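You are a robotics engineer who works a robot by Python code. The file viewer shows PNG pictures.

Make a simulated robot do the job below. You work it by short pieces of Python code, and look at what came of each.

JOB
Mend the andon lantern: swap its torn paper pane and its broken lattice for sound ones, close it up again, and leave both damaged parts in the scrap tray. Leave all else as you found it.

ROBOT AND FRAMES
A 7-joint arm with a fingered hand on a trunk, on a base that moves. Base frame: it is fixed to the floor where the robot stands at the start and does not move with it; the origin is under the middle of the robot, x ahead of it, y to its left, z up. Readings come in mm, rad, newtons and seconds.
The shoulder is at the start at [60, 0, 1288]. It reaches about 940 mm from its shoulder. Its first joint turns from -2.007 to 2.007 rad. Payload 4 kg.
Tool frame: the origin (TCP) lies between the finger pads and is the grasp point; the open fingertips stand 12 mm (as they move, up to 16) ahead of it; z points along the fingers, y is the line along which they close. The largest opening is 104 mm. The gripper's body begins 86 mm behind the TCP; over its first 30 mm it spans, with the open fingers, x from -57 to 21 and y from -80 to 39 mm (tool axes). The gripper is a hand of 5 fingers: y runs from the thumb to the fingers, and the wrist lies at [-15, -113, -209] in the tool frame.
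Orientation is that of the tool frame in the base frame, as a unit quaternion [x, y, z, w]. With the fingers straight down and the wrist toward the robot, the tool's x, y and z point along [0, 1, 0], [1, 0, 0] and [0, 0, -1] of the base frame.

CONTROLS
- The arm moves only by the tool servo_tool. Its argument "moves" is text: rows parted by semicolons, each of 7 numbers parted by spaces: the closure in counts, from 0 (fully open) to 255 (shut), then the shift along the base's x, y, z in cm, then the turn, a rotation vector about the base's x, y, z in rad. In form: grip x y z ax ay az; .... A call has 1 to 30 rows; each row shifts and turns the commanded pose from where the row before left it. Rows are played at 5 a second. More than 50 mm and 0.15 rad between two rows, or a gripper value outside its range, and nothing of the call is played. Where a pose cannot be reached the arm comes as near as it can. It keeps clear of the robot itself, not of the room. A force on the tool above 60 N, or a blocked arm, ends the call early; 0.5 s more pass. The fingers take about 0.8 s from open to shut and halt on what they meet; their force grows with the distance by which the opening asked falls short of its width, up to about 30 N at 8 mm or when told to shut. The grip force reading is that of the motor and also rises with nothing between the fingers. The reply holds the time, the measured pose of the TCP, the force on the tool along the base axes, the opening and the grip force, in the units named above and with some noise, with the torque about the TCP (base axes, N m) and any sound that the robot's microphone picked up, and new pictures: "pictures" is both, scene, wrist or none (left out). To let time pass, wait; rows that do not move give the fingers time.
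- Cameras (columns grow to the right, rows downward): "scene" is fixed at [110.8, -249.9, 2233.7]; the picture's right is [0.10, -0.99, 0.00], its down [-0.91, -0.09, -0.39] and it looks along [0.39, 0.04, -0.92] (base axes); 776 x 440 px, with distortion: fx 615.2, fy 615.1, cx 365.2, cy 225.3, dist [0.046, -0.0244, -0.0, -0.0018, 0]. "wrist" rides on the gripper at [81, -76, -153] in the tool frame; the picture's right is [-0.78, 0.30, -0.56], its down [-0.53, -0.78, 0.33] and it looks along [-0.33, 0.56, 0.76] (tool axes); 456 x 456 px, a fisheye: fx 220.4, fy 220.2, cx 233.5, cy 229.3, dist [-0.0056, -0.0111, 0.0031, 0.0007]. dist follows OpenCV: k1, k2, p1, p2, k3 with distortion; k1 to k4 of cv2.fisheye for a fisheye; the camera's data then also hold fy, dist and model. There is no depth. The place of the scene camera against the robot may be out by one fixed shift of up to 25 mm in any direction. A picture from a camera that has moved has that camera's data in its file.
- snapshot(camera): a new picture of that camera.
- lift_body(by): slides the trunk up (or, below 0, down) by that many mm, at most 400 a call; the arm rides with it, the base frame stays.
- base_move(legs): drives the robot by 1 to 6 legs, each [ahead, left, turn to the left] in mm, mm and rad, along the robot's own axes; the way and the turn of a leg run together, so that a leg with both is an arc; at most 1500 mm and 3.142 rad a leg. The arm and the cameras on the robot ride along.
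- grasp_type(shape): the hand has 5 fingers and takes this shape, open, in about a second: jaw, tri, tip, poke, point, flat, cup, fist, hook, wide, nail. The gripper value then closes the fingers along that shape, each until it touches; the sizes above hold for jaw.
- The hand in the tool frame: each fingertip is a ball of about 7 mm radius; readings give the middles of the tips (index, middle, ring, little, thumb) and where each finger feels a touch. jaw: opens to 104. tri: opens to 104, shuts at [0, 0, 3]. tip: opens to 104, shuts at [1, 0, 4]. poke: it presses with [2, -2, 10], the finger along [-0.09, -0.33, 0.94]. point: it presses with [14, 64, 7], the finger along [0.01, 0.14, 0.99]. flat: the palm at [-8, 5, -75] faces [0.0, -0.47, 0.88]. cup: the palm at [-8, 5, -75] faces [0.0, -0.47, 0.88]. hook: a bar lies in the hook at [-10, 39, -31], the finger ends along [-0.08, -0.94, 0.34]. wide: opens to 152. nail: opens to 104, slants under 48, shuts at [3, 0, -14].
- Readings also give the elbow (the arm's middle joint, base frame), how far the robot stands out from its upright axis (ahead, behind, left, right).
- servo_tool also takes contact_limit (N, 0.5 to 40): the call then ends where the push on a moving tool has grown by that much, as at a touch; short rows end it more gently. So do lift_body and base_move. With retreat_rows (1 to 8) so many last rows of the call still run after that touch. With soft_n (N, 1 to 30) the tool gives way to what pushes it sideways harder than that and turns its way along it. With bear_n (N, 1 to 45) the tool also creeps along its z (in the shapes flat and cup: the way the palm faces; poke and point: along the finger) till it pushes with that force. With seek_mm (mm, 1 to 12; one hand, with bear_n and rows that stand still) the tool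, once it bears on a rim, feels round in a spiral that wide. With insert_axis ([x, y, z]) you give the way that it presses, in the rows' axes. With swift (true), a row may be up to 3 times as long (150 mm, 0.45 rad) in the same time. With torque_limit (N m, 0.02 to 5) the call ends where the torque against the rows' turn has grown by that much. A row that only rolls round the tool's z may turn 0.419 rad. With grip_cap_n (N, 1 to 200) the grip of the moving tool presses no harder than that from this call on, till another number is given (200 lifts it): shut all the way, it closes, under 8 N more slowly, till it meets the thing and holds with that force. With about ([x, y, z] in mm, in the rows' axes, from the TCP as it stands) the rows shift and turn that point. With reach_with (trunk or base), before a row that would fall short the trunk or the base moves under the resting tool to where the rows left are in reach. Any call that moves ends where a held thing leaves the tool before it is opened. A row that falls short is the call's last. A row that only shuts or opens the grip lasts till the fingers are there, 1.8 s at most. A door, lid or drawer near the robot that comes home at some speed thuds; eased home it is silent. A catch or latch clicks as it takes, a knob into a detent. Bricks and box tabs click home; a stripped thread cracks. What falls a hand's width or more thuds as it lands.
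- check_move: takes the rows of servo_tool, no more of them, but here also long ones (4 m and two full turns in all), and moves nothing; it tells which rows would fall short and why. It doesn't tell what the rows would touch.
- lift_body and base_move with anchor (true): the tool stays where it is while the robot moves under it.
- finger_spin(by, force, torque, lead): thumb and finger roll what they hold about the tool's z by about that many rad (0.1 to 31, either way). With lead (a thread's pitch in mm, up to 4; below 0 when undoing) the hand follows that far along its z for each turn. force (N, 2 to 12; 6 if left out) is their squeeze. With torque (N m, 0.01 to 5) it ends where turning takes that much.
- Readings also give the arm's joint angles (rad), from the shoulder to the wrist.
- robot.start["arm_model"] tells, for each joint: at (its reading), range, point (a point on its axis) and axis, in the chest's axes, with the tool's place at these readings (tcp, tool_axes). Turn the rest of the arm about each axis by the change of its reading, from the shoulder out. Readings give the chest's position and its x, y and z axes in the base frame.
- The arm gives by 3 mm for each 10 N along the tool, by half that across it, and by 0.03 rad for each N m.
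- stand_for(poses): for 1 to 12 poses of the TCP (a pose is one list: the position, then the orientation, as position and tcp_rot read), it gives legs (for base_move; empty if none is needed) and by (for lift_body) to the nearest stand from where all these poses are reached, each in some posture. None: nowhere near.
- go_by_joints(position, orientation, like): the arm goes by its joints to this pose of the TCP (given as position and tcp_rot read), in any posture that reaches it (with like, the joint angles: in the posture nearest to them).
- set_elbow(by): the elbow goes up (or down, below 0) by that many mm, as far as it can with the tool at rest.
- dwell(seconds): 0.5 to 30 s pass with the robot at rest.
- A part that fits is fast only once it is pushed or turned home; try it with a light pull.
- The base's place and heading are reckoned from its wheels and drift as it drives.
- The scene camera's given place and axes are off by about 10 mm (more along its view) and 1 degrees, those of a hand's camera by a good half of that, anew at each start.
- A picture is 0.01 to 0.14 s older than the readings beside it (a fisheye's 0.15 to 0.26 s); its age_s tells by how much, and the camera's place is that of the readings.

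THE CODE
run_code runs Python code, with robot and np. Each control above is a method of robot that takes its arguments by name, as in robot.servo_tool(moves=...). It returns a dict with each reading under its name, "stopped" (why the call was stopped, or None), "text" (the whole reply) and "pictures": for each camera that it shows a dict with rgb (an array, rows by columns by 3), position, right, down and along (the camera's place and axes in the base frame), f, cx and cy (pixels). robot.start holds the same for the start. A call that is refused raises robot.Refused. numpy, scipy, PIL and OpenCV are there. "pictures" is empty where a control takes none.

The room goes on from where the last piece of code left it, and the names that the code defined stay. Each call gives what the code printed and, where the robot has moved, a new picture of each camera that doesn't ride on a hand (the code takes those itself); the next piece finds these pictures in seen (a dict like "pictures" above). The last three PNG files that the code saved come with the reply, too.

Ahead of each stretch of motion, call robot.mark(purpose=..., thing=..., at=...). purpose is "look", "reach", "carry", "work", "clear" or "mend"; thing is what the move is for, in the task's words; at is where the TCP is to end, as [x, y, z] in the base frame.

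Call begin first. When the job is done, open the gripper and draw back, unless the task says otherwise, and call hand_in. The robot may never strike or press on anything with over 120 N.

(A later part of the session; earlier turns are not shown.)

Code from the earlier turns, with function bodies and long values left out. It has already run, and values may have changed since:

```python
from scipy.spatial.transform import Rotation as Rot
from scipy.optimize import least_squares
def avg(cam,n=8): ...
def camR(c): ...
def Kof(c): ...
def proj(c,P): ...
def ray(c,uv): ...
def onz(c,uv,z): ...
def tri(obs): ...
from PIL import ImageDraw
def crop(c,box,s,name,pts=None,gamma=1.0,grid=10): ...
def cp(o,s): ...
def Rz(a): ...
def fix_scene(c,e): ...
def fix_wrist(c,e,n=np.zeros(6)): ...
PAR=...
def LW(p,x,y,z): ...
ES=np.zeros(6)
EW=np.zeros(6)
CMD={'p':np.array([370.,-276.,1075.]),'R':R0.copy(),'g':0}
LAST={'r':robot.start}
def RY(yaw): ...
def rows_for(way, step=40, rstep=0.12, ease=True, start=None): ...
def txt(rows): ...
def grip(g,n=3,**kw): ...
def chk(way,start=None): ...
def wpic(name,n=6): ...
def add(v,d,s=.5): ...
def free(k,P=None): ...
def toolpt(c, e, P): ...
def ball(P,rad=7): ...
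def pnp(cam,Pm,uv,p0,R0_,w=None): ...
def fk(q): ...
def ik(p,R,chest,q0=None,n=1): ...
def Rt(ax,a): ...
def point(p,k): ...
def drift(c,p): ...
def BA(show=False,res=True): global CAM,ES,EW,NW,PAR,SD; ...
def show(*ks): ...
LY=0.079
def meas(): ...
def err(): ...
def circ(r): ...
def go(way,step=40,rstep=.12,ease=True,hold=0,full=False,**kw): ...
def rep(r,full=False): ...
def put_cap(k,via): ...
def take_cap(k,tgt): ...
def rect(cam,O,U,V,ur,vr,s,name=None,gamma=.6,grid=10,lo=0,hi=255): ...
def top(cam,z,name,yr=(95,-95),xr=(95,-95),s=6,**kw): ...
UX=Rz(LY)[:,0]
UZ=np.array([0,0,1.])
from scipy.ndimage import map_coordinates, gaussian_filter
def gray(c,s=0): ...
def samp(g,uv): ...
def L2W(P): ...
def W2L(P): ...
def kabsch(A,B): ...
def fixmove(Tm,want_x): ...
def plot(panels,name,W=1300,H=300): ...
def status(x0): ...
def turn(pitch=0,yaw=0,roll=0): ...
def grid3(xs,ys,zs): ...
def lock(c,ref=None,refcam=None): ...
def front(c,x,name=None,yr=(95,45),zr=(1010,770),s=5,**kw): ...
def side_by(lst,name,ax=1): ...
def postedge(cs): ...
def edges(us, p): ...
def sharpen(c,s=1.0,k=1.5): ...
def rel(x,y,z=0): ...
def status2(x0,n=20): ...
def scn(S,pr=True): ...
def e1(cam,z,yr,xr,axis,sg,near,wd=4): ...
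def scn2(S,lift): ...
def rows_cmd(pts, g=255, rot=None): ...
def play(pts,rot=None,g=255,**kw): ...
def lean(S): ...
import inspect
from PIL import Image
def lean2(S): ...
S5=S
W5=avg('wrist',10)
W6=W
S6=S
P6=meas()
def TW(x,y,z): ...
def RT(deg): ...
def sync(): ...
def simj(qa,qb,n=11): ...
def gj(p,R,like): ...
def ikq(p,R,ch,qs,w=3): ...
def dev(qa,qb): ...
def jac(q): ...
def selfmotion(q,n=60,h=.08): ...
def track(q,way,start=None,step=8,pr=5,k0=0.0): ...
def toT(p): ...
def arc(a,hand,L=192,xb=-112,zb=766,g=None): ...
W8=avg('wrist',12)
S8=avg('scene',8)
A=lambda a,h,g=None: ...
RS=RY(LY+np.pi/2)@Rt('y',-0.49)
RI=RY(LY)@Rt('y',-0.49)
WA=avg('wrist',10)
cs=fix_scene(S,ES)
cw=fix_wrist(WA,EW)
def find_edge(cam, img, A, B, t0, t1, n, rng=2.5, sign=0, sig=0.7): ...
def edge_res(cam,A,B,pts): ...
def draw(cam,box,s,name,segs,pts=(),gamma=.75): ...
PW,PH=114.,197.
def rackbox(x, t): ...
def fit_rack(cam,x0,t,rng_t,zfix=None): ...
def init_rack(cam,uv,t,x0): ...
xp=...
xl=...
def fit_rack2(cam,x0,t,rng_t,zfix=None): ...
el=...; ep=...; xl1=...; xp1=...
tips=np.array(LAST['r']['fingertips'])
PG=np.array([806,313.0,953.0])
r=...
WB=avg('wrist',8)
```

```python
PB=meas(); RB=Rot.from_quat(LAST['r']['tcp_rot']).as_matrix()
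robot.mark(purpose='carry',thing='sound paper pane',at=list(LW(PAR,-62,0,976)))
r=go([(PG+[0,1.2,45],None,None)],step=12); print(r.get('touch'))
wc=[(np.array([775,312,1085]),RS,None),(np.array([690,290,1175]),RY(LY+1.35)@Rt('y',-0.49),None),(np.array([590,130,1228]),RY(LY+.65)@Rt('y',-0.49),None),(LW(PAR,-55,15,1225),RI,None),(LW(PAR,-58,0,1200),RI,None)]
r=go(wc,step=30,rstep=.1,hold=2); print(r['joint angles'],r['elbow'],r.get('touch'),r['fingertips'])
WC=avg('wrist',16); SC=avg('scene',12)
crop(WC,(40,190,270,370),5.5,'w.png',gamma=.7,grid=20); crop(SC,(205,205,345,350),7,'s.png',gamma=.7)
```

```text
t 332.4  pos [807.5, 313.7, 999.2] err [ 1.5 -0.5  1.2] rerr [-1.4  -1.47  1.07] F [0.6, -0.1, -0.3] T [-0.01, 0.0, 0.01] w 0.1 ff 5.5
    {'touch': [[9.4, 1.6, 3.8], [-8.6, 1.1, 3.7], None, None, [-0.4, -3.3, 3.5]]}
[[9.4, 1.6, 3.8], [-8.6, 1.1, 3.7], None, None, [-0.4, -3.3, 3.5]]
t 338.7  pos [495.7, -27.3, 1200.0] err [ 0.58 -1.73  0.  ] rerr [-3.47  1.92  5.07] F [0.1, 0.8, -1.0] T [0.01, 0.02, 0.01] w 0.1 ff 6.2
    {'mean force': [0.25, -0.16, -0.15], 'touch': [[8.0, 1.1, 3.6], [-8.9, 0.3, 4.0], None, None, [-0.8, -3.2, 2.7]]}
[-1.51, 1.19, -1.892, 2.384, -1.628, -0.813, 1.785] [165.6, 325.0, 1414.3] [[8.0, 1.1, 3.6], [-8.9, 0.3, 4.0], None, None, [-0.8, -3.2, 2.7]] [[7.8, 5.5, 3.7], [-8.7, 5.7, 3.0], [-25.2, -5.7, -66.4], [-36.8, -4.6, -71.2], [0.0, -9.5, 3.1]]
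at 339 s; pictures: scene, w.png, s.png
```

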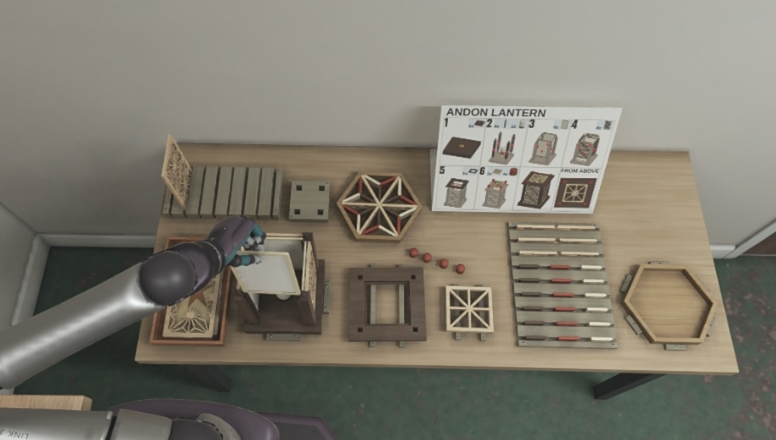

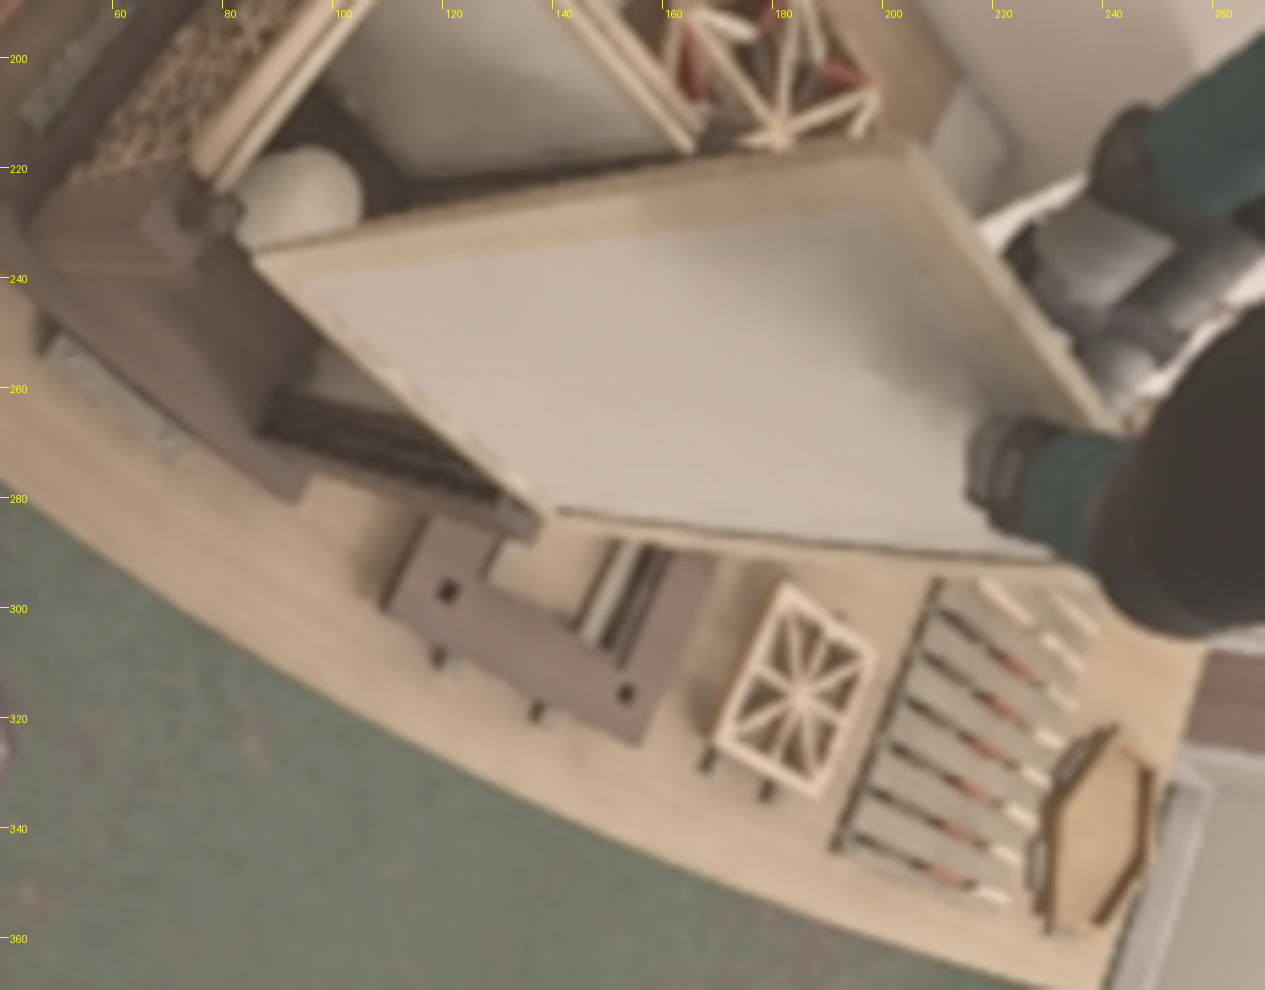

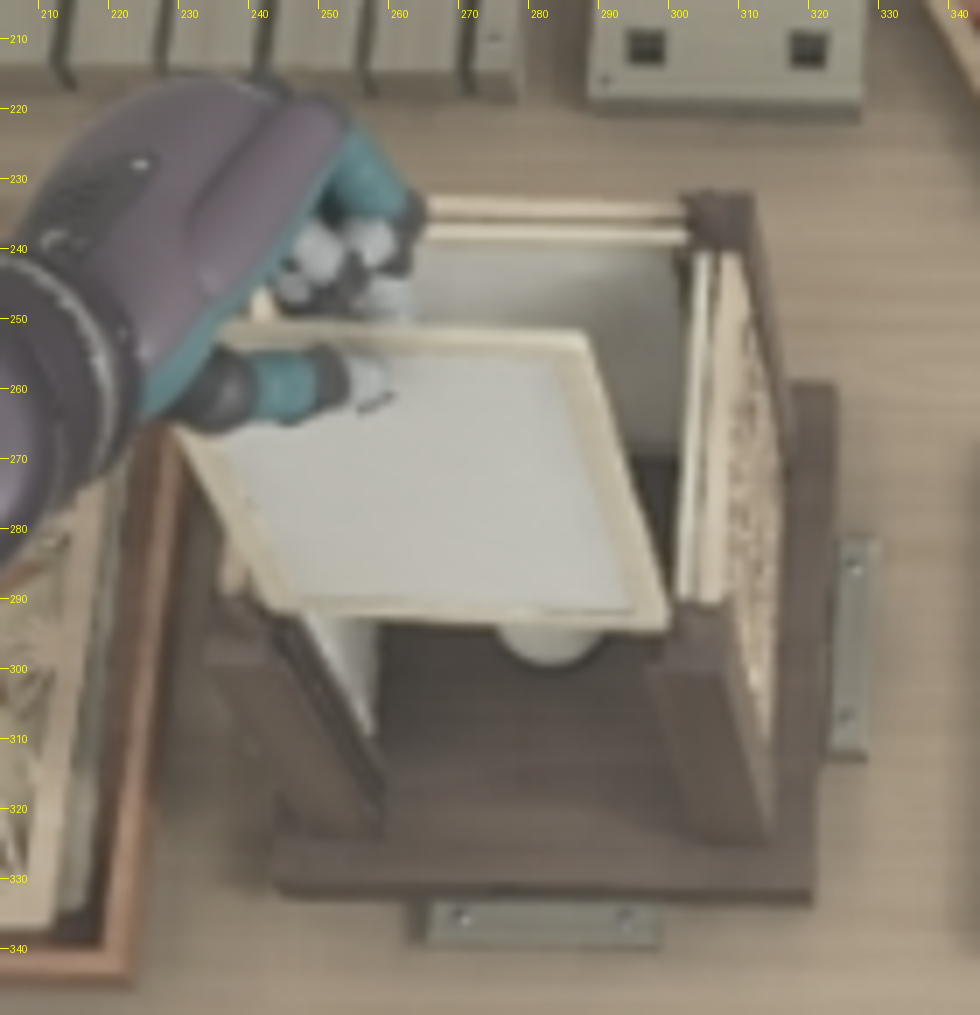

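```python
RLN=Rz(LY)
def panepts(x,t):   # x: bottom centre (lantern frame), rotation vector (lantern axes)
    R=Rot.from_rotvec(x[3:6]).as_matrix()
    def f(n,u,h):
        q=np.array(x[:3])+R@np.array([n*t/2,u*PW/2,h*PH]); return LW(PAR,*q)
    return f
def pane_edges(x,t,kind):
    f=panepts(x,t)   # each runs so that the outside lies on the same hand
    if kind=='s': return dict(B=(f(-1,1,0),f(-1,-1,0)),R=(f(1,-1,0),f(1,-1,1)),T=(f(1,-1,1),f(1,1,1)),L=(f(-1,1,1),f(-1,1,0)))
    return dict(B=(f(-1,1,0),f(-1,-1,0)),R=(f(-1,-1,0),f(-1,-1,1)),T=(f(1,-1,1),f(1,1,1)),L=(f(1,1,1),f(1,1,0)))
def fit_pane(views,x0,t,rgs=(3,1.8,1.2),bloom=.15,prior=None,pr=True):
    x=np.array(x0,float)
    for rg in rgs:
        E=[]
        for cam,kind,use in views:
            sg=pane_edges(x,t,kind)
            for k,t0,t1,n,sign in use: E.append((cam,kind,k,find_edge(cam,cam['rgb'],*sg[k],t0,t1,n,rg,sign),sign))
        def f(x):
            rr=[edge_res(cam,*pane_edges(x,t,kind)[k],e)+bloom*sign for cam,kind,k,e,sign in E]
            if prior is not None: rr.append(prior(x))
            return np.concatenate(rr)
        so=least_squares(f,x,x_scale=[1,1,1,.01,.01,.01],loss='soft_l1',f_scale=.2); x=so.x
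    if pr:
        R=Rot.from_rotvec(x[3:6]).as_matrix()
        print('bottom',np.round(x[:3],2),'rot mrad',np.round(x[3:]*1000,1),'L',np.round(x[:3]+R@[0,57,0],2),'R',np.round(x[:3]+R@[0,-57,0],2),'rms',np.sqrt(np.mean(so.fun**2)).round(2))
        print('   ',[(kind+k,round(float(np.median(edge_res(cam,*pane_edges(x,t,kind)[k],e))),2)) for cam,kind,k,e,sign in E])
    return x,E
def show(cam,kind,x,t,E,box,s,name): draw(cam,box,s,name,list(pane_edges(x,t,kind).values()),[p[1] for c,kd,k,e,sg in E if c is cam for p in e])
cs=fix_scene(SC,ES); cw=fix_wrist(WC,EW)
def init_pane(obs,x0,t):
    f=lambda x: np.concatenate([proj(c,panepts(x,t)(*m))[0]-uv for c,m,uv in obs]); so=least_squares(f,x0,x_scale=[1,1,1,.01,.01,.01]); print(np.round(so.fun,1)); return so.x
x0=init_pane([(cs,(-1,-1,0),(299.5,294.7)),(cs,(-1,1,0),(243,291.5)),(cs,(1,-1,1),(288,251.5)),(cw,(1,1,0),(85,236.3)),(cw,(-1,-1,0),(138.5,284)),(cw,(1,1,1),(205.5,215))],[-70,0,1015,0,.05,0],4); print(x0)
US=[('B',.1,.5,8,-1),('B',.82,.92,3,-1),('R',.08,.45,8,-1),('R',.6,.92,5,-1),('T',.06,.35,6,-1),('L',.6,.75,3,-1),('L',.88,.95,2,-1)]
UW=[('B',.05,.9,12,-1),('R',.1,.3,5,-1),('T',.45,.6,3,0),('T',.8,.95,3,0),('L',.2,.9,12,-1)]
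xC,E=fit_pane([(cs,'s',US),(cw,'w',UW)],x0,4)
show(cw,'w',xC,4,E,(60,200,260,310),6.5,'w.png'); show(cs,'s',xC,4,E,(215,235,320,310),10,'s.png')
```

```text
[-0.5 -0.1  0.4  1.4  0.3 -0.1  0.  -1.2  0.6  0.5 -0.1  0. ]
[ -71.07   -3.82 1014.78   -0.01    0.06   -0.02]
bottom [ -69.96   -6.35 1014.78] rot mrad [-30.9  60.1 -42.4] L [ -67.6    50.57 1012.95] R [ -72.32  -63.27 1016.61] rms 0.67
    [('sB', 0.25), ('sB', 0.25), ('sR', 0.31), ('sR', 0.53), ('sT', -0.23), ('sL', 1.56), ('sL', 1.41), ('wB', -0.0), ('wR', 0.27), ('wT', 0.17), ('wT', -0.1), ('wL', 0.47)]
at 339 s; pictures: w.png, s.png
```

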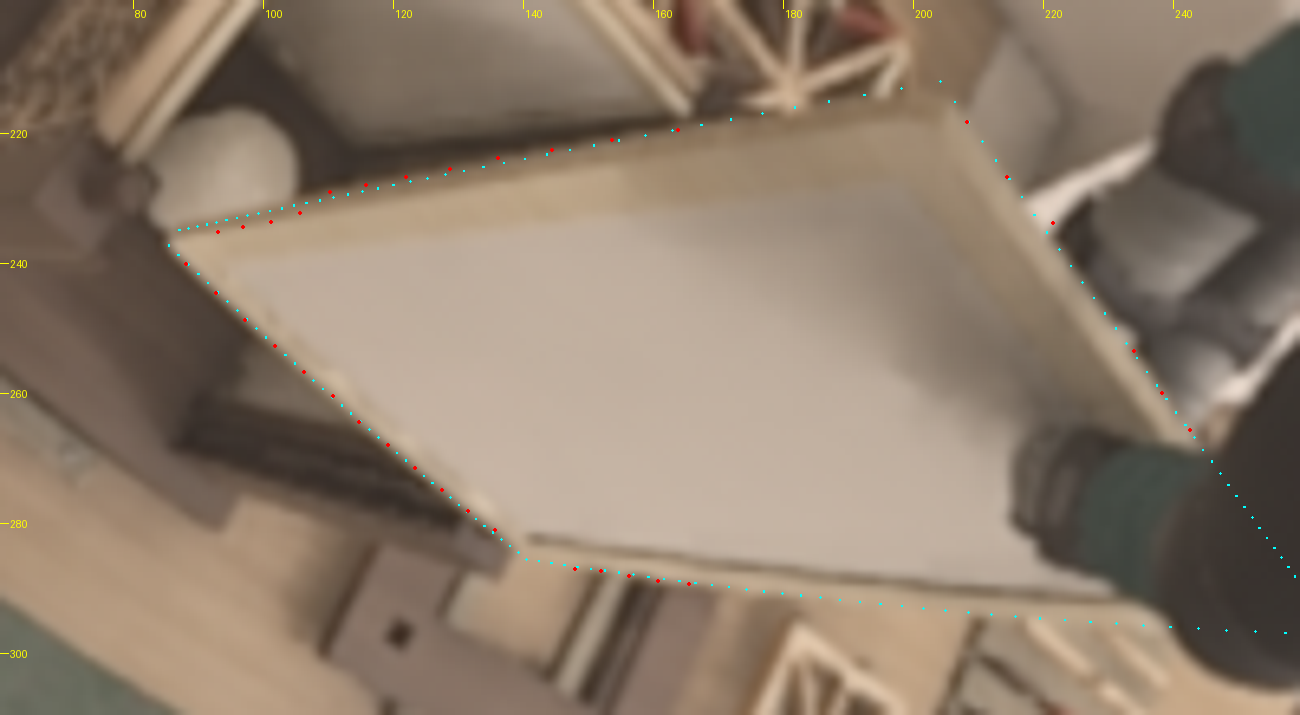

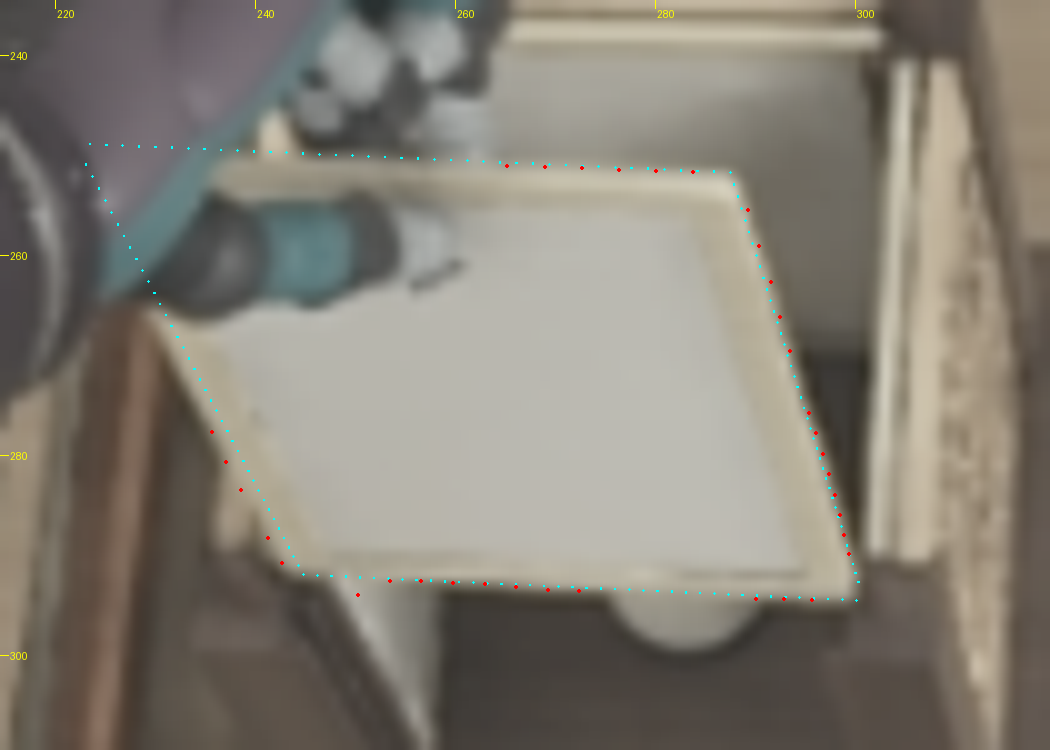

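```python
def fit_size(views,x0,t,bloom=.15):
    global PW,PH
    x=np.r_[x0,PW,PH]
    for rg in (2.5,1.5,1.0):
        PW,PH=x[6:]; E=[]
        for cam,kind,use in views:
            sg=pane_edges(x,t,kind)
            for k,t0,t1,n,sign in use: E.append((cam,kind,k,find_edge(cam,cam['rgb'],*sg[k],t0,t1,n,rg,sign),sign))
        def f(x):
            global PW,PH
            PW,PH=x[6:]
            return np.r_[np.concatenate([edge_res(cam,*pane_edges(x,t,kind)[k],e)+bloom*sign for cam,kind,k,e,sign in E]),(PH-197)*.3]
        so=least_squares(f,x,x_scale=[1,1,1,.01,.01,.01,1,1],loss='soft_l1',f_scale=.2); x=so.x
    PW,PH=x[6:]; print(np.round(x[:3],2),np.round(x[3:6]*1000,1),x[6:],np.sqrt(np.mean(so.fun**2)).round(2),[(kind+k,round(float(np.median(edge_res(cam,*pane_edges(x,t,kind)[k],e))),2)) for cam,kind,k,e,sign in E]); return x,E
US=[('B',.25,.5,8,-1),('B',.82,.92,3,-1),('R',.08,.45,8,-1),('R',.6,.92,5,-1),('T',.06,.35,6,-1),('L',.42,.6,6,-1)]
UW=[('B',.05,.38,8,-1),('B',.62,.85,5,-1),('R',.12,.3,5,-1),('T',.45,.6,3,0),('L',.25,.62,10,-1)]
x,E=fit_size([(cs,'s',US),(cw,'w',UW)],xC,4)
show(cw,'w',x,4,E,(60,200,260,310),6.5,'w.png'); show(cs,'s',x,4,E,(215,235,320,310),10,'s.png')
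crop(WC,(62,210,112,255),20,'z.png',gamma=.55)
```

```text
[ -70.05   -4.93 1015.82] [-23.1  53.5 -34.6] [116.5  197.18] 0.24 [('sB', 0.23), ('sB', 0.44), ('sR', 0.21), ('sR', 0.13), ('sT', 0.17), ('sL', 0.2), ('wB', 0.08), ('wB', 0.09), ('wR', 0.1), ('wT', 0.0), ('wL', 0.09)]
at 339 s; pictures: w.png, s.png, z.png
```

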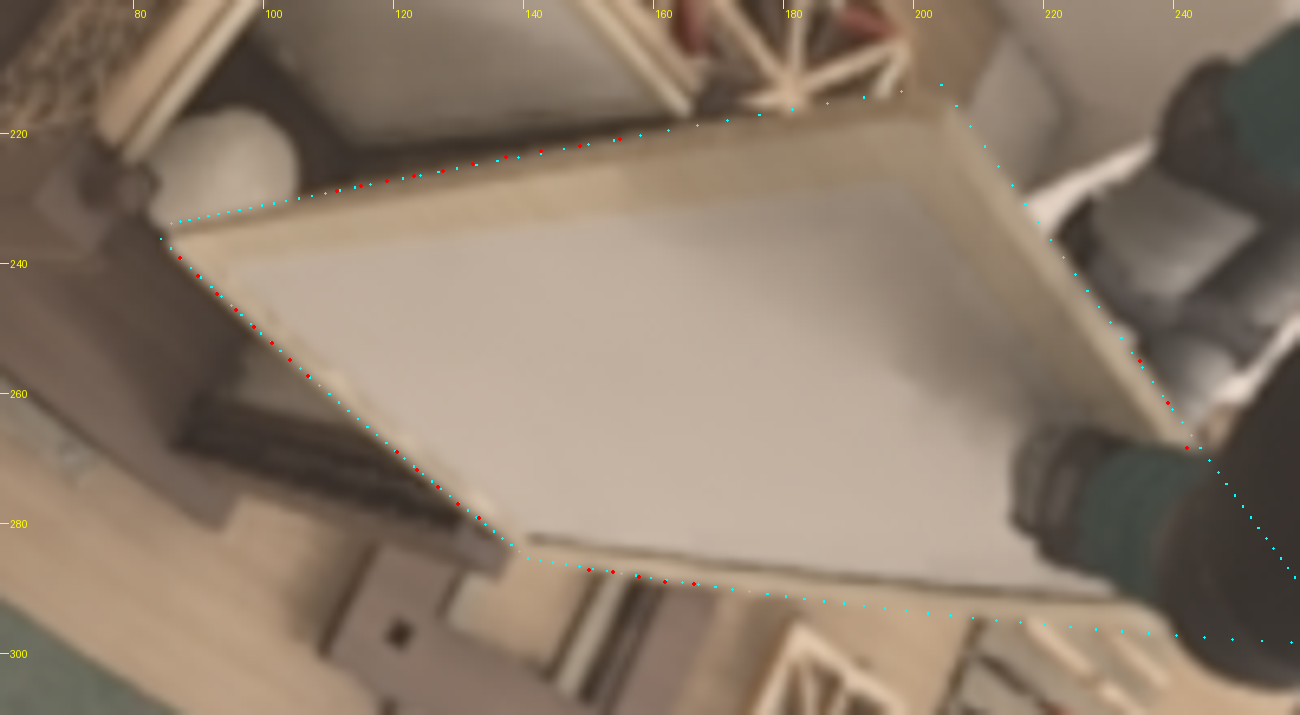

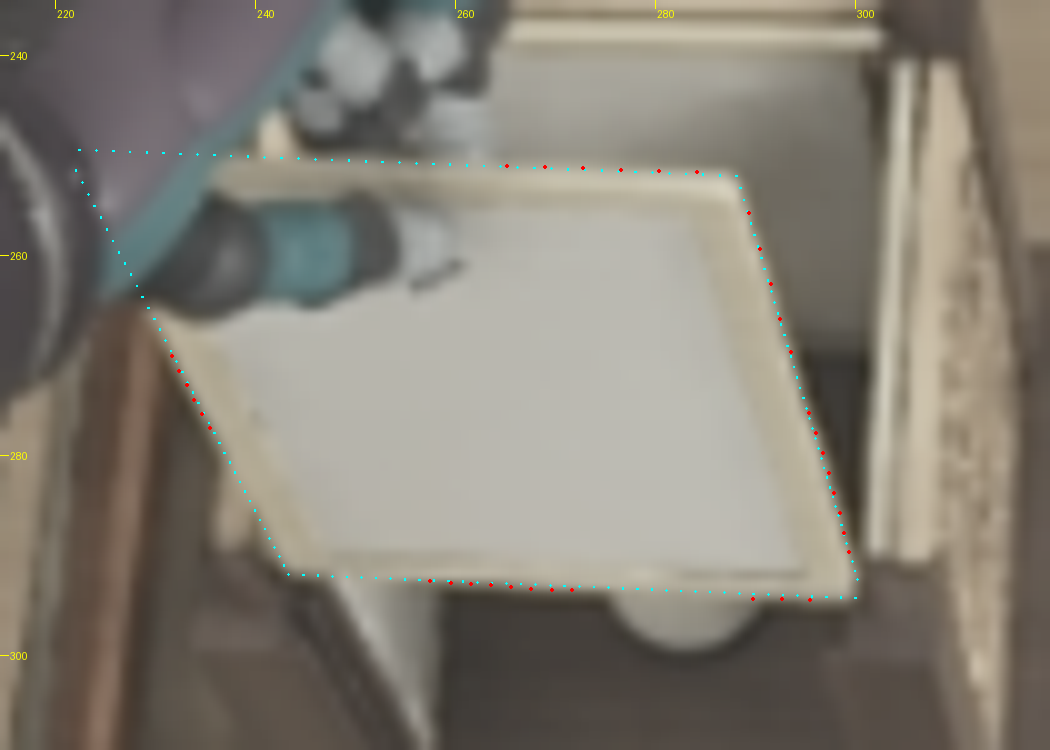

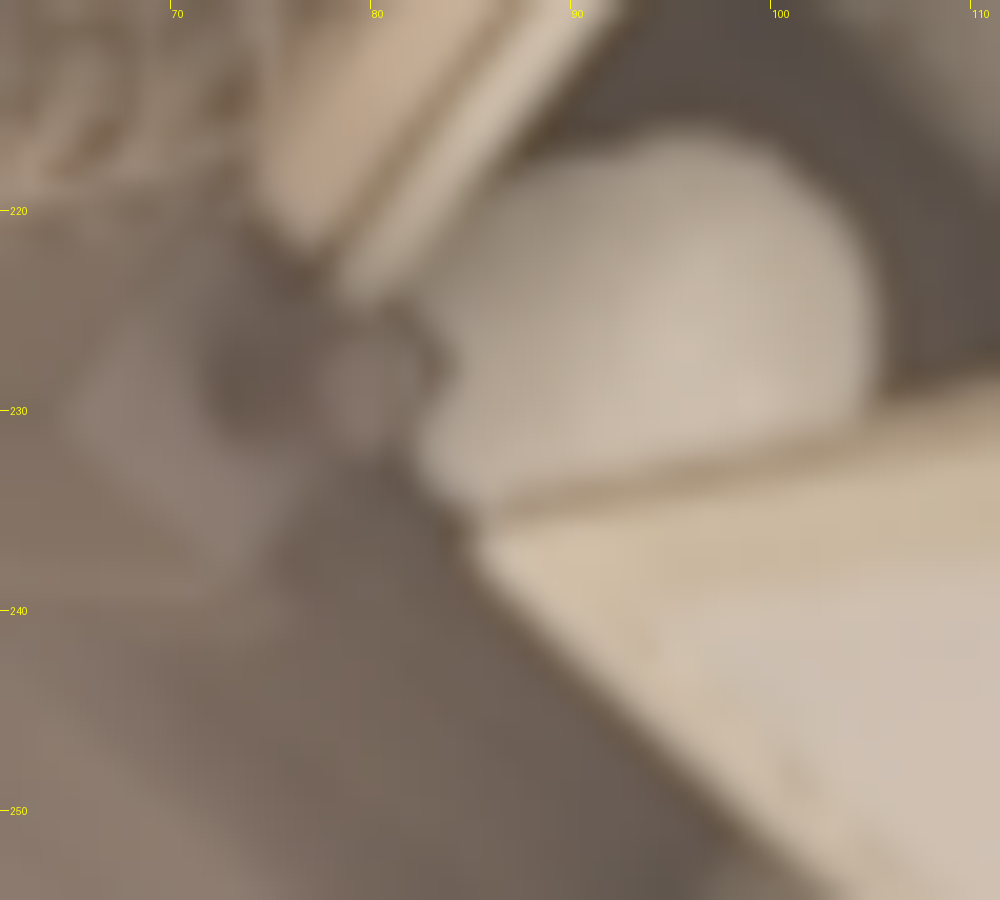

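```python
xC=x[:6].copy(); PW,PH=116.5,197.
c6s,c6w,c8s,c8w=fix_scene(S6,ES),fix_wrist(W6,EW),fix_scene(S8,ES),fix_wrist(W8,EW)
x6,E6=fit_pane([(c6s,'s',[('R',.1,.6,10,-1),('R',.8,.93,3,-1),('T',.05,.2,5,-1)]),(c6w,'w',[('L',.35,.85,10,-1),('R',.08,.2,4,-1),('T',.55,.95,6,-1)])],[-64.5,0,981,0,0,0],4,rgs=(2,1.3,1))
x8,E8=fit_pane([(c8s,'s',[('R',.1,.6,10,-1),('R',.8,.93,3,-1),('T',.05,.2,5,-1),('B',.42,.85,10,-1)]),(c8w,'w',[('L',.35,.85,10,-1),('R',.08,.2,4,-1),('T',.55,.95,6,-1),('B',.1,.9,12,-1)])],[-72.5,0,981,0,0,0],6,rgs=(2,1.3,1))
show(c6w,'w',x6,4,E6,(110,210,260,330),7,'w.png'); show(c8w,'w',x8,6,E8,(110,210,260,330),7,'z.png'); show(c8s,'s',x8,6,E8,(235,245,320,315),10,'s.png')
print(W2L(PAR,P6) if W2L.__code__.co_argcount==2 else W2L(P6))
```

```text
bottom [-64.53  -0.61 988.15] rot mrad [  6.9 -21.6  10.9] L [-65.16  56.39 988.53] R [-63.91 -57.6  987.76] rms 0.53
    [('sR', 0.07), ('sR', 0.21), ('sT', 0.17), ('wL', -0.04), ('wR', -0.05), ('wT', 0.16)]
bottom [-75.67  -1.07 986.13] rot mrad [-4.7  3.6 46.7] L [-78.33  55.86 985.87] R [-73.01 -58.01 986.39] rms 0.46
    [('sR', -0.08), ('sR', -0.0), ('sT', 0.2), ('sB', 0.47), ('wL', -0.08), ('wR', -0.29), ('wT', 0.29), ('wB', -0.17)]
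[[ -61.37   -1.67 1165.9 ]]
at 339 s; pictures: w.png, z.png, s.png
```

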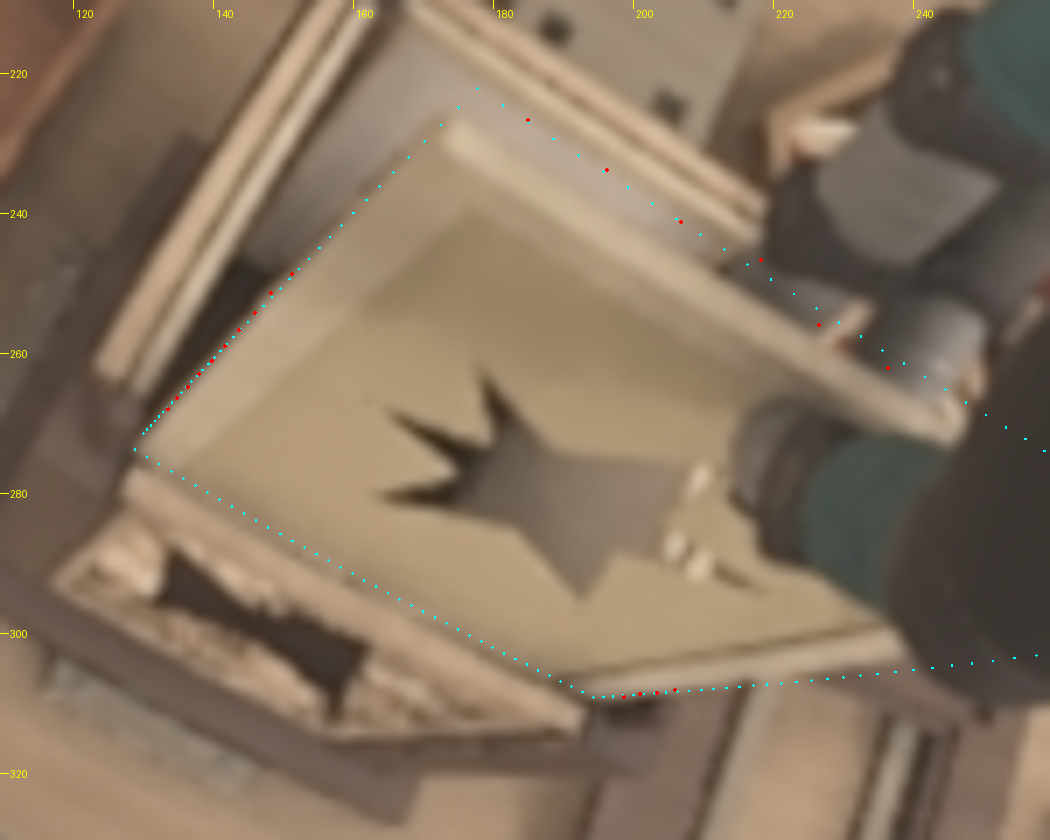

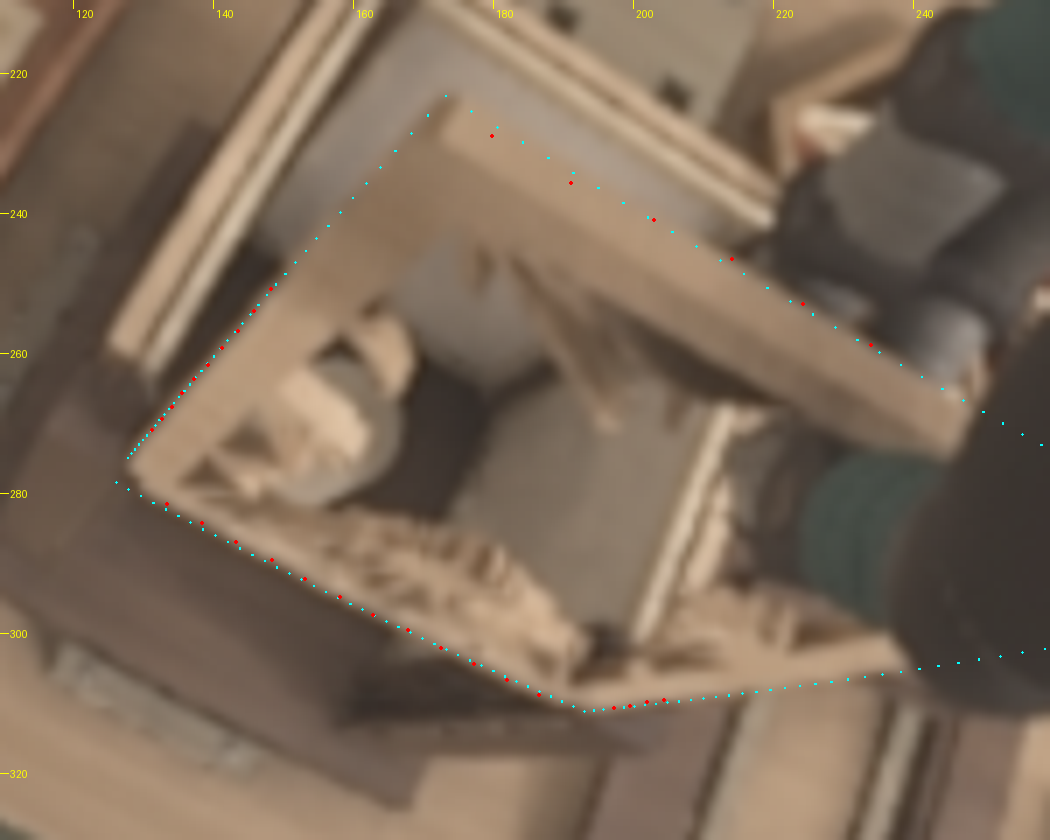

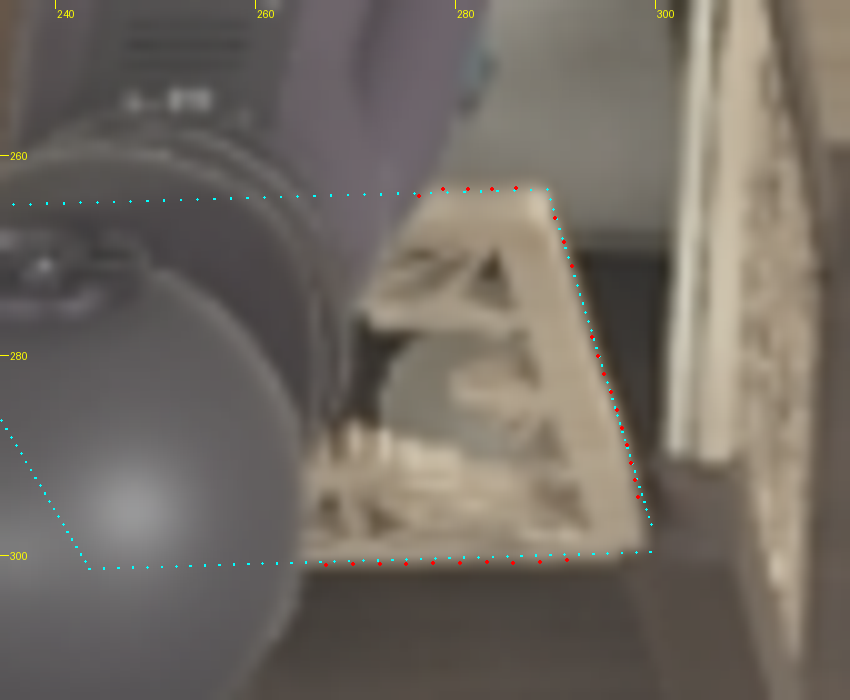

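```python
c5s,c5w=fix_scene(S5,ES),fix_wrist(W5,EW)
x5,E5=fit_pane([(c5s,'s',[('R',.35,.93,12,-1),('T',.05,.25,6,-1),('T',.9,.96,2,-1)]),(c5w,'w',[('L',.35,.72,10,-1),('R',.3,.4,4,-1),('T',.55,.68,4,-1)])],[-64.8,0,938,0,0,0],4,rgs=(2,1.3,1))
x6,E6=fit_pane([(c6s,'s',[('R',.15,.93,12,-1),('T',.05,.2,5,-1)]),(c6w,'w',[('L',.45,.9,10,-1),('R',.08,.2,4,-1),('T',.55,.68,4,-1)])],[-64.8,0,979,0,0,0],4,rgs=(2,1.3,1))
show(c5w,'w',x5,4,E5,(110,210,260,330),7,'w.png'); show(c6w,'w',x6,4,E6,(110,210,260,330),7,'z.png'); show(c5s,'s',x5,4,E5,(220,245,320,315),10,'s.png')
```

```text
bottom [-67.59  -0.98 937.08] rot mrad [-0.6 11.1 26.6] L [-69.11  56.   937.06] R [-66.07 -57.96 937.11] rms 0.41
    [('sR', 0.08), ('sT', 0.22), ('sT', 0.94), ('wL', 0.09), ('wR', 0.06), ('wT', 0.15)]
bottom [-66.55  -0.54 981.45] rot mrad [ 3.  -5.4 40.4] L [-68.86  56.41 981.61] R [-64.25 -57.49 981.28] rms 0.09
    [('sR', 0.16), ('sT', 0.14), ('wL', 0.14), ('wR', 0.12), ('wT', 0.19)]
at 339 s; pictures: w.png, z.png, s.png
```

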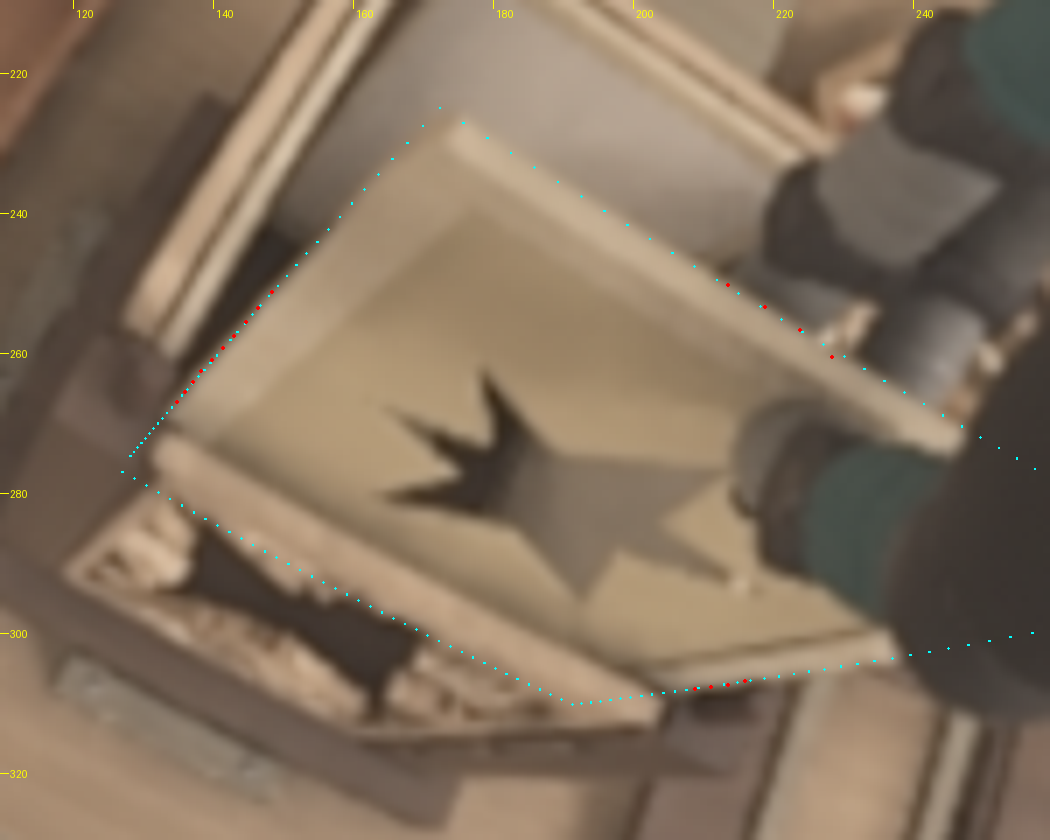

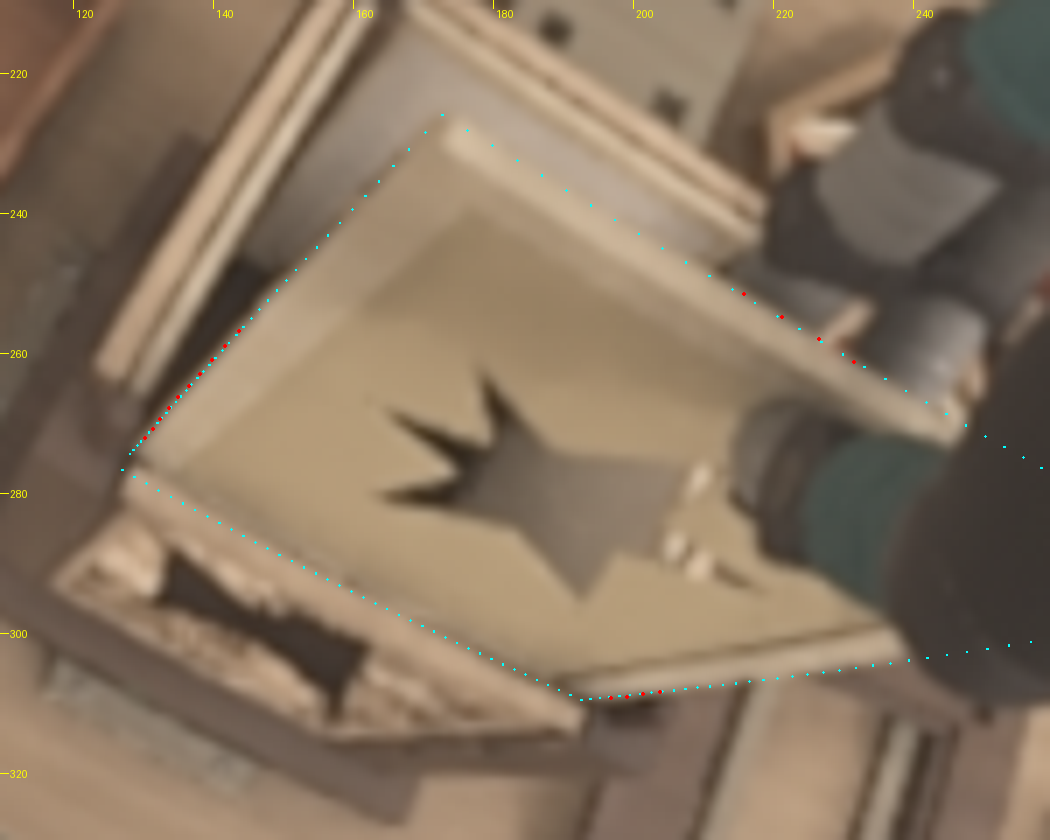

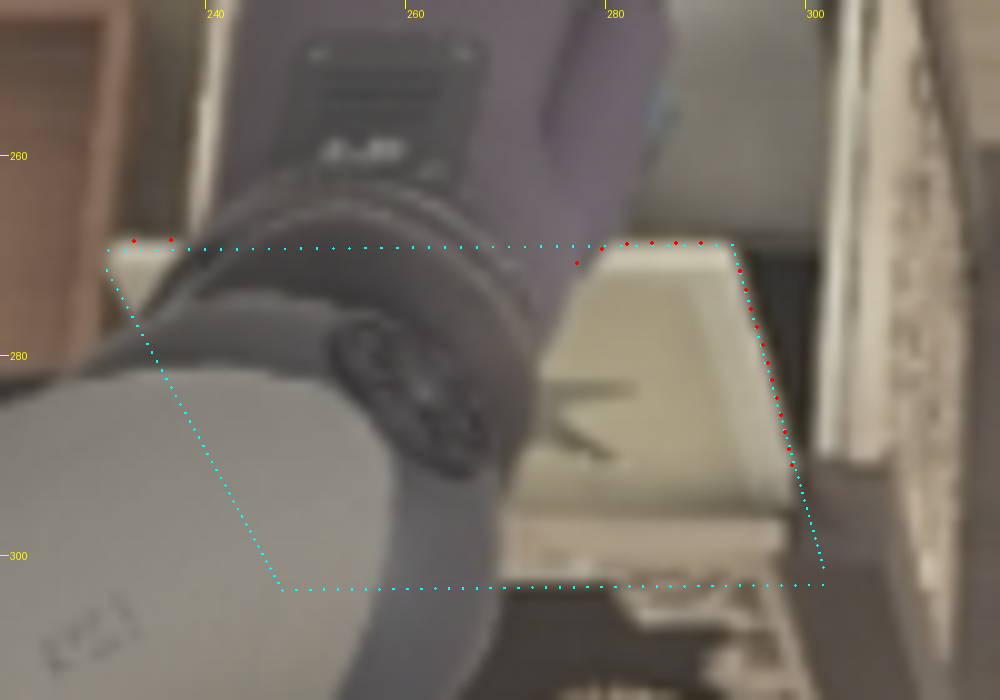

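```python
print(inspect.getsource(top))
def prof(cam,z,yr,xr,axis,sm=3):
    o=top(cam,z,None,yr,xr,8); u,p=(o[2],o[0].mean((1,2))) if axis=='x' else (o[1],o[0].mean((0,2))); return u,p
for nm,SS in (('now',SC),('S8',S8),('S6',S6),('S5',S5)):
    c=fix_scene(SS,ES)
    print(nm,'R post',edges(*prof(c,987,(-60,-74),(-68,-90),'x')),'L post',edges(*prof(c,987,(74,60),(-68,-90),'x')))
    print('   R panes',edges(*prof(c,987,(-35,-50),(-52,-84),'x')))
top(cs,987,'s.png',(95,-95),(-30,-100),7)
# where the right edge of the old paper met the groove's mouth (scene camera only)
for nm,c,xx,Ee in (('S5',c5s,x5,E5),('S6',c6s,x6,E6)):
    pts=[p[1] for cam,kd,k,e,sg in Ee if kd=='s' and k=='R' for p in e]
    O=LW(PAR,-62.5,0,0); Q=[]
    for uv in pts:
        d=ray(c,uv)[0]; s=((O-c['position'])@UX)/(d@UX); Q.append(W2L(PAR,c['position']+s*d)[0])
    Q=np.array(Q); print(nm,np.polyfit(Q[:,2]-987,Q[:,1],1),Q[[0,-1]])
```

```text
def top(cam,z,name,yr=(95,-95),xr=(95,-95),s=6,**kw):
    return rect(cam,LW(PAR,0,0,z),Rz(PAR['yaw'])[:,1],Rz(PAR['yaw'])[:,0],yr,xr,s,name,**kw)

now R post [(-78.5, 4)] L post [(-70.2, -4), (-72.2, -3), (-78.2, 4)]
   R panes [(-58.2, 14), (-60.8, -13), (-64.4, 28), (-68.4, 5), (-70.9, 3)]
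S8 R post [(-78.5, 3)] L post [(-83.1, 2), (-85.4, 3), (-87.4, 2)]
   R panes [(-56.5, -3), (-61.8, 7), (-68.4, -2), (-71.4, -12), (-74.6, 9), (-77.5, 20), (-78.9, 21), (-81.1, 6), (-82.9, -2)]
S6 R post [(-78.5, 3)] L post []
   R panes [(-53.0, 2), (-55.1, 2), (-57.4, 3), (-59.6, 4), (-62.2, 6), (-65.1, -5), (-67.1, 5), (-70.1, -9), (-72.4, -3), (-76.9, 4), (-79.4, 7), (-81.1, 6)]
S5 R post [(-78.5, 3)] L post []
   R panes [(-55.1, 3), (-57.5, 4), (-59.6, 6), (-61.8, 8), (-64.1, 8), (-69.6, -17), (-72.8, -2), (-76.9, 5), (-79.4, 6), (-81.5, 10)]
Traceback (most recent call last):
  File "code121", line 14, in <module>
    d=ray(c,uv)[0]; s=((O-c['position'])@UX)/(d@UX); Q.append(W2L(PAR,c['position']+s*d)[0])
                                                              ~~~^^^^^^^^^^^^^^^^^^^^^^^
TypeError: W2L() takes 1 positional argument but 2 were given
at 339 s; pictures: s.png
```

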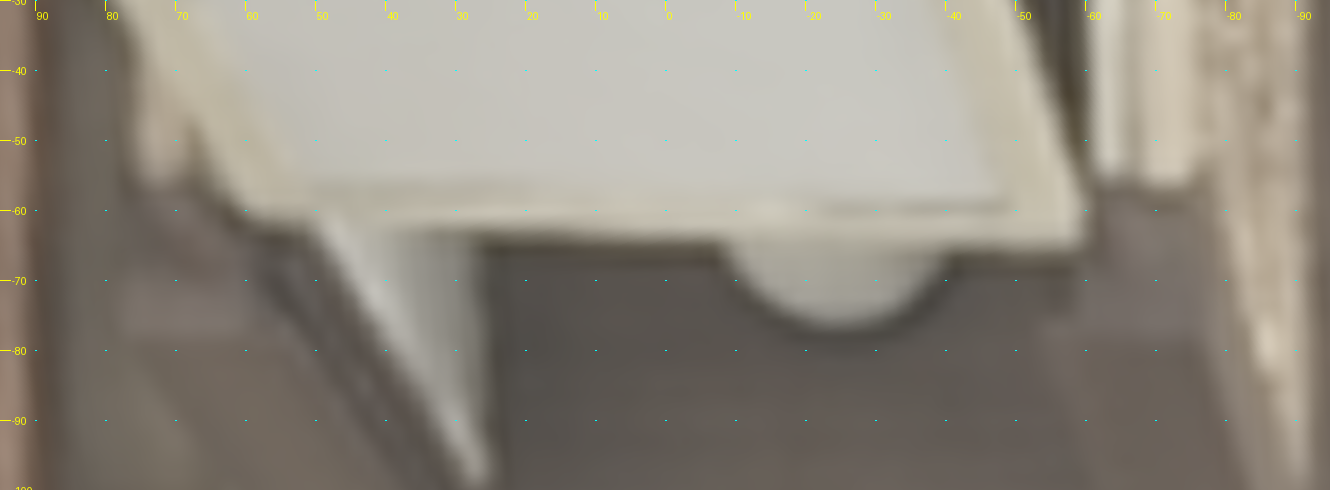

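```python
def edge_on_plane(c,pts,xl):
    O=LW(PAR,xl,0,0); Q=[]
    for uv in pts:
        d=ray(c,uv)[0]; s=((O-c['position'])@UX)/(d@UX); Q.append(W2L(c['position']+s*d)[0])
    return np.array(Q)
for nm,c,Ee,xl in (('S5',c5s,E5,-63),('S6',c6s,E6,-63),('S8',c8s,E8,-69.7)):
    Q=edge_on_plane(c,[p[1] for cam,kd,k,e,sg in Ee if kd=='s' and k=='R' for p in e],xl); print(nm,np.polyfit(Q[:,2]-987,Q[:,1],1))
def pane_move(x,target,rot_gain=1.0,want=np.zeros(3)):
    # TCP command that squares the held pane and puts its bottom centre at target (lantern frame)
    dR=RLN@(Rot.from_rotvec(want)*Rot.from_rotvec(x[3:6]).inv()).as_matrix()@RLN.T
    dR=Rot.from_rotvec(Rot.from_matrix(dR).as_rotvec()*rot_gain).as_matrix()
    B=LW(PAR,*x[:3]); Rm=Rot.from_quat(LAST['r']['tcp_rot']).as_matrix()
    return LW(PAR,*target)+dR@(meas()-B), dR@CMD['R']
p,R=pane_move(xC,(-65,-0.7,994)); print(W2L(p))
r=go([(p+UZ*18,R,None),(p,R,None)],step=10,rstep=.03,hold=2); print(r.get('touch'))
def look(x0,t,us=None,uw=None,n=12):
    global SD,WD,cs,cw
    WD=avg('wrist',n); SD=avg('scene',n); cs=fix_scene(SD,ES); cw=fix_wrist(WD,EW)
    x,E=fit_pane([(cs,'s',us or US),(cw,'w',uw or UW)],x0,t,rgs=(2.2,1.5,1.0))
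    show(cw,'w',x,t,E,(60,200,260,310),6.5,'w.png'); top(cs,987,'s.png',(95,-95),(-30,-100),7)
    for yr in ((50,40),(20,0),(-42,-52)): print('   B edge seen at z=987, y',yr,[e for e in edges(*prof(cs,987,yr,(-54,-84),'x')) if e[1]>6])
    print('   posts',edges(*prof(cs,987,(74,60),(-75,-90),'x')),edges(*prof(cs,987,(-60,-74),(-75,-90),'x')))
    return x,E
xD,E=look([-65,-.7,994,0,0,0],4)
```

```text
S5 [ -0.01 -58.79]
S6 [ -0.   -59.06]
S8 [  0.  -58.7]
[[ -62.41   -1.54 1178.61]]
t 340.5  pos [490.9, -27.5, 1180.1] err [ 0.05 -0.05  1.49] rerr [-7.48  1.99  0.93] F [0.1, -0.2, -1.1] T [-0.02, 0.0, -0.02] w 0.1 ff 6.4
    {'mean force': [-0.52, 0.2, -0.08], 'touch': [[7.6, 0.6, 4.5], [-8.2, 0.3, 4.5], None, None, [0.3, -3.6, 2.8]]}
[[7.6, 0.6, 4.5], [-8.2, 0.3, 4.5], None, None, [0.3, -3.6, 2.8]]
bottom [-65.49  -2.29 998.25] rot mrad [ 5.3 -1.5 12.3] L [-66.19  54.7  998.56] R [-64.79 -59.29 997.95] rms 0.38
    [('sB', 0.03), ('sB', 0.64), ('sR', -0.01), ('sR', -0.51), ('sT', 0.44), ('sL', -0.02), ('wB', -0.04), ('wB', 0.45), ('wR', 0.05), ('wT', -0.51), ('wL', -0.01)]
   B edge seen at z=987, y (50, 40) [(-67.6, 7), (-69.9, 7), (-72.0, 8), (-74.2, 9), (-76.0, 7)]
   B edge seen at z=987, y (20, 0) [(-64.5, 35)]
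   B edge seen at z=987, y (-42, -52) [(-58.2, 13), (-64.2, 29)]
   posts [(-78.2, 3)] [(-78.5, 4)]
at 341 s; pictures: scene, w.png, s.png
```

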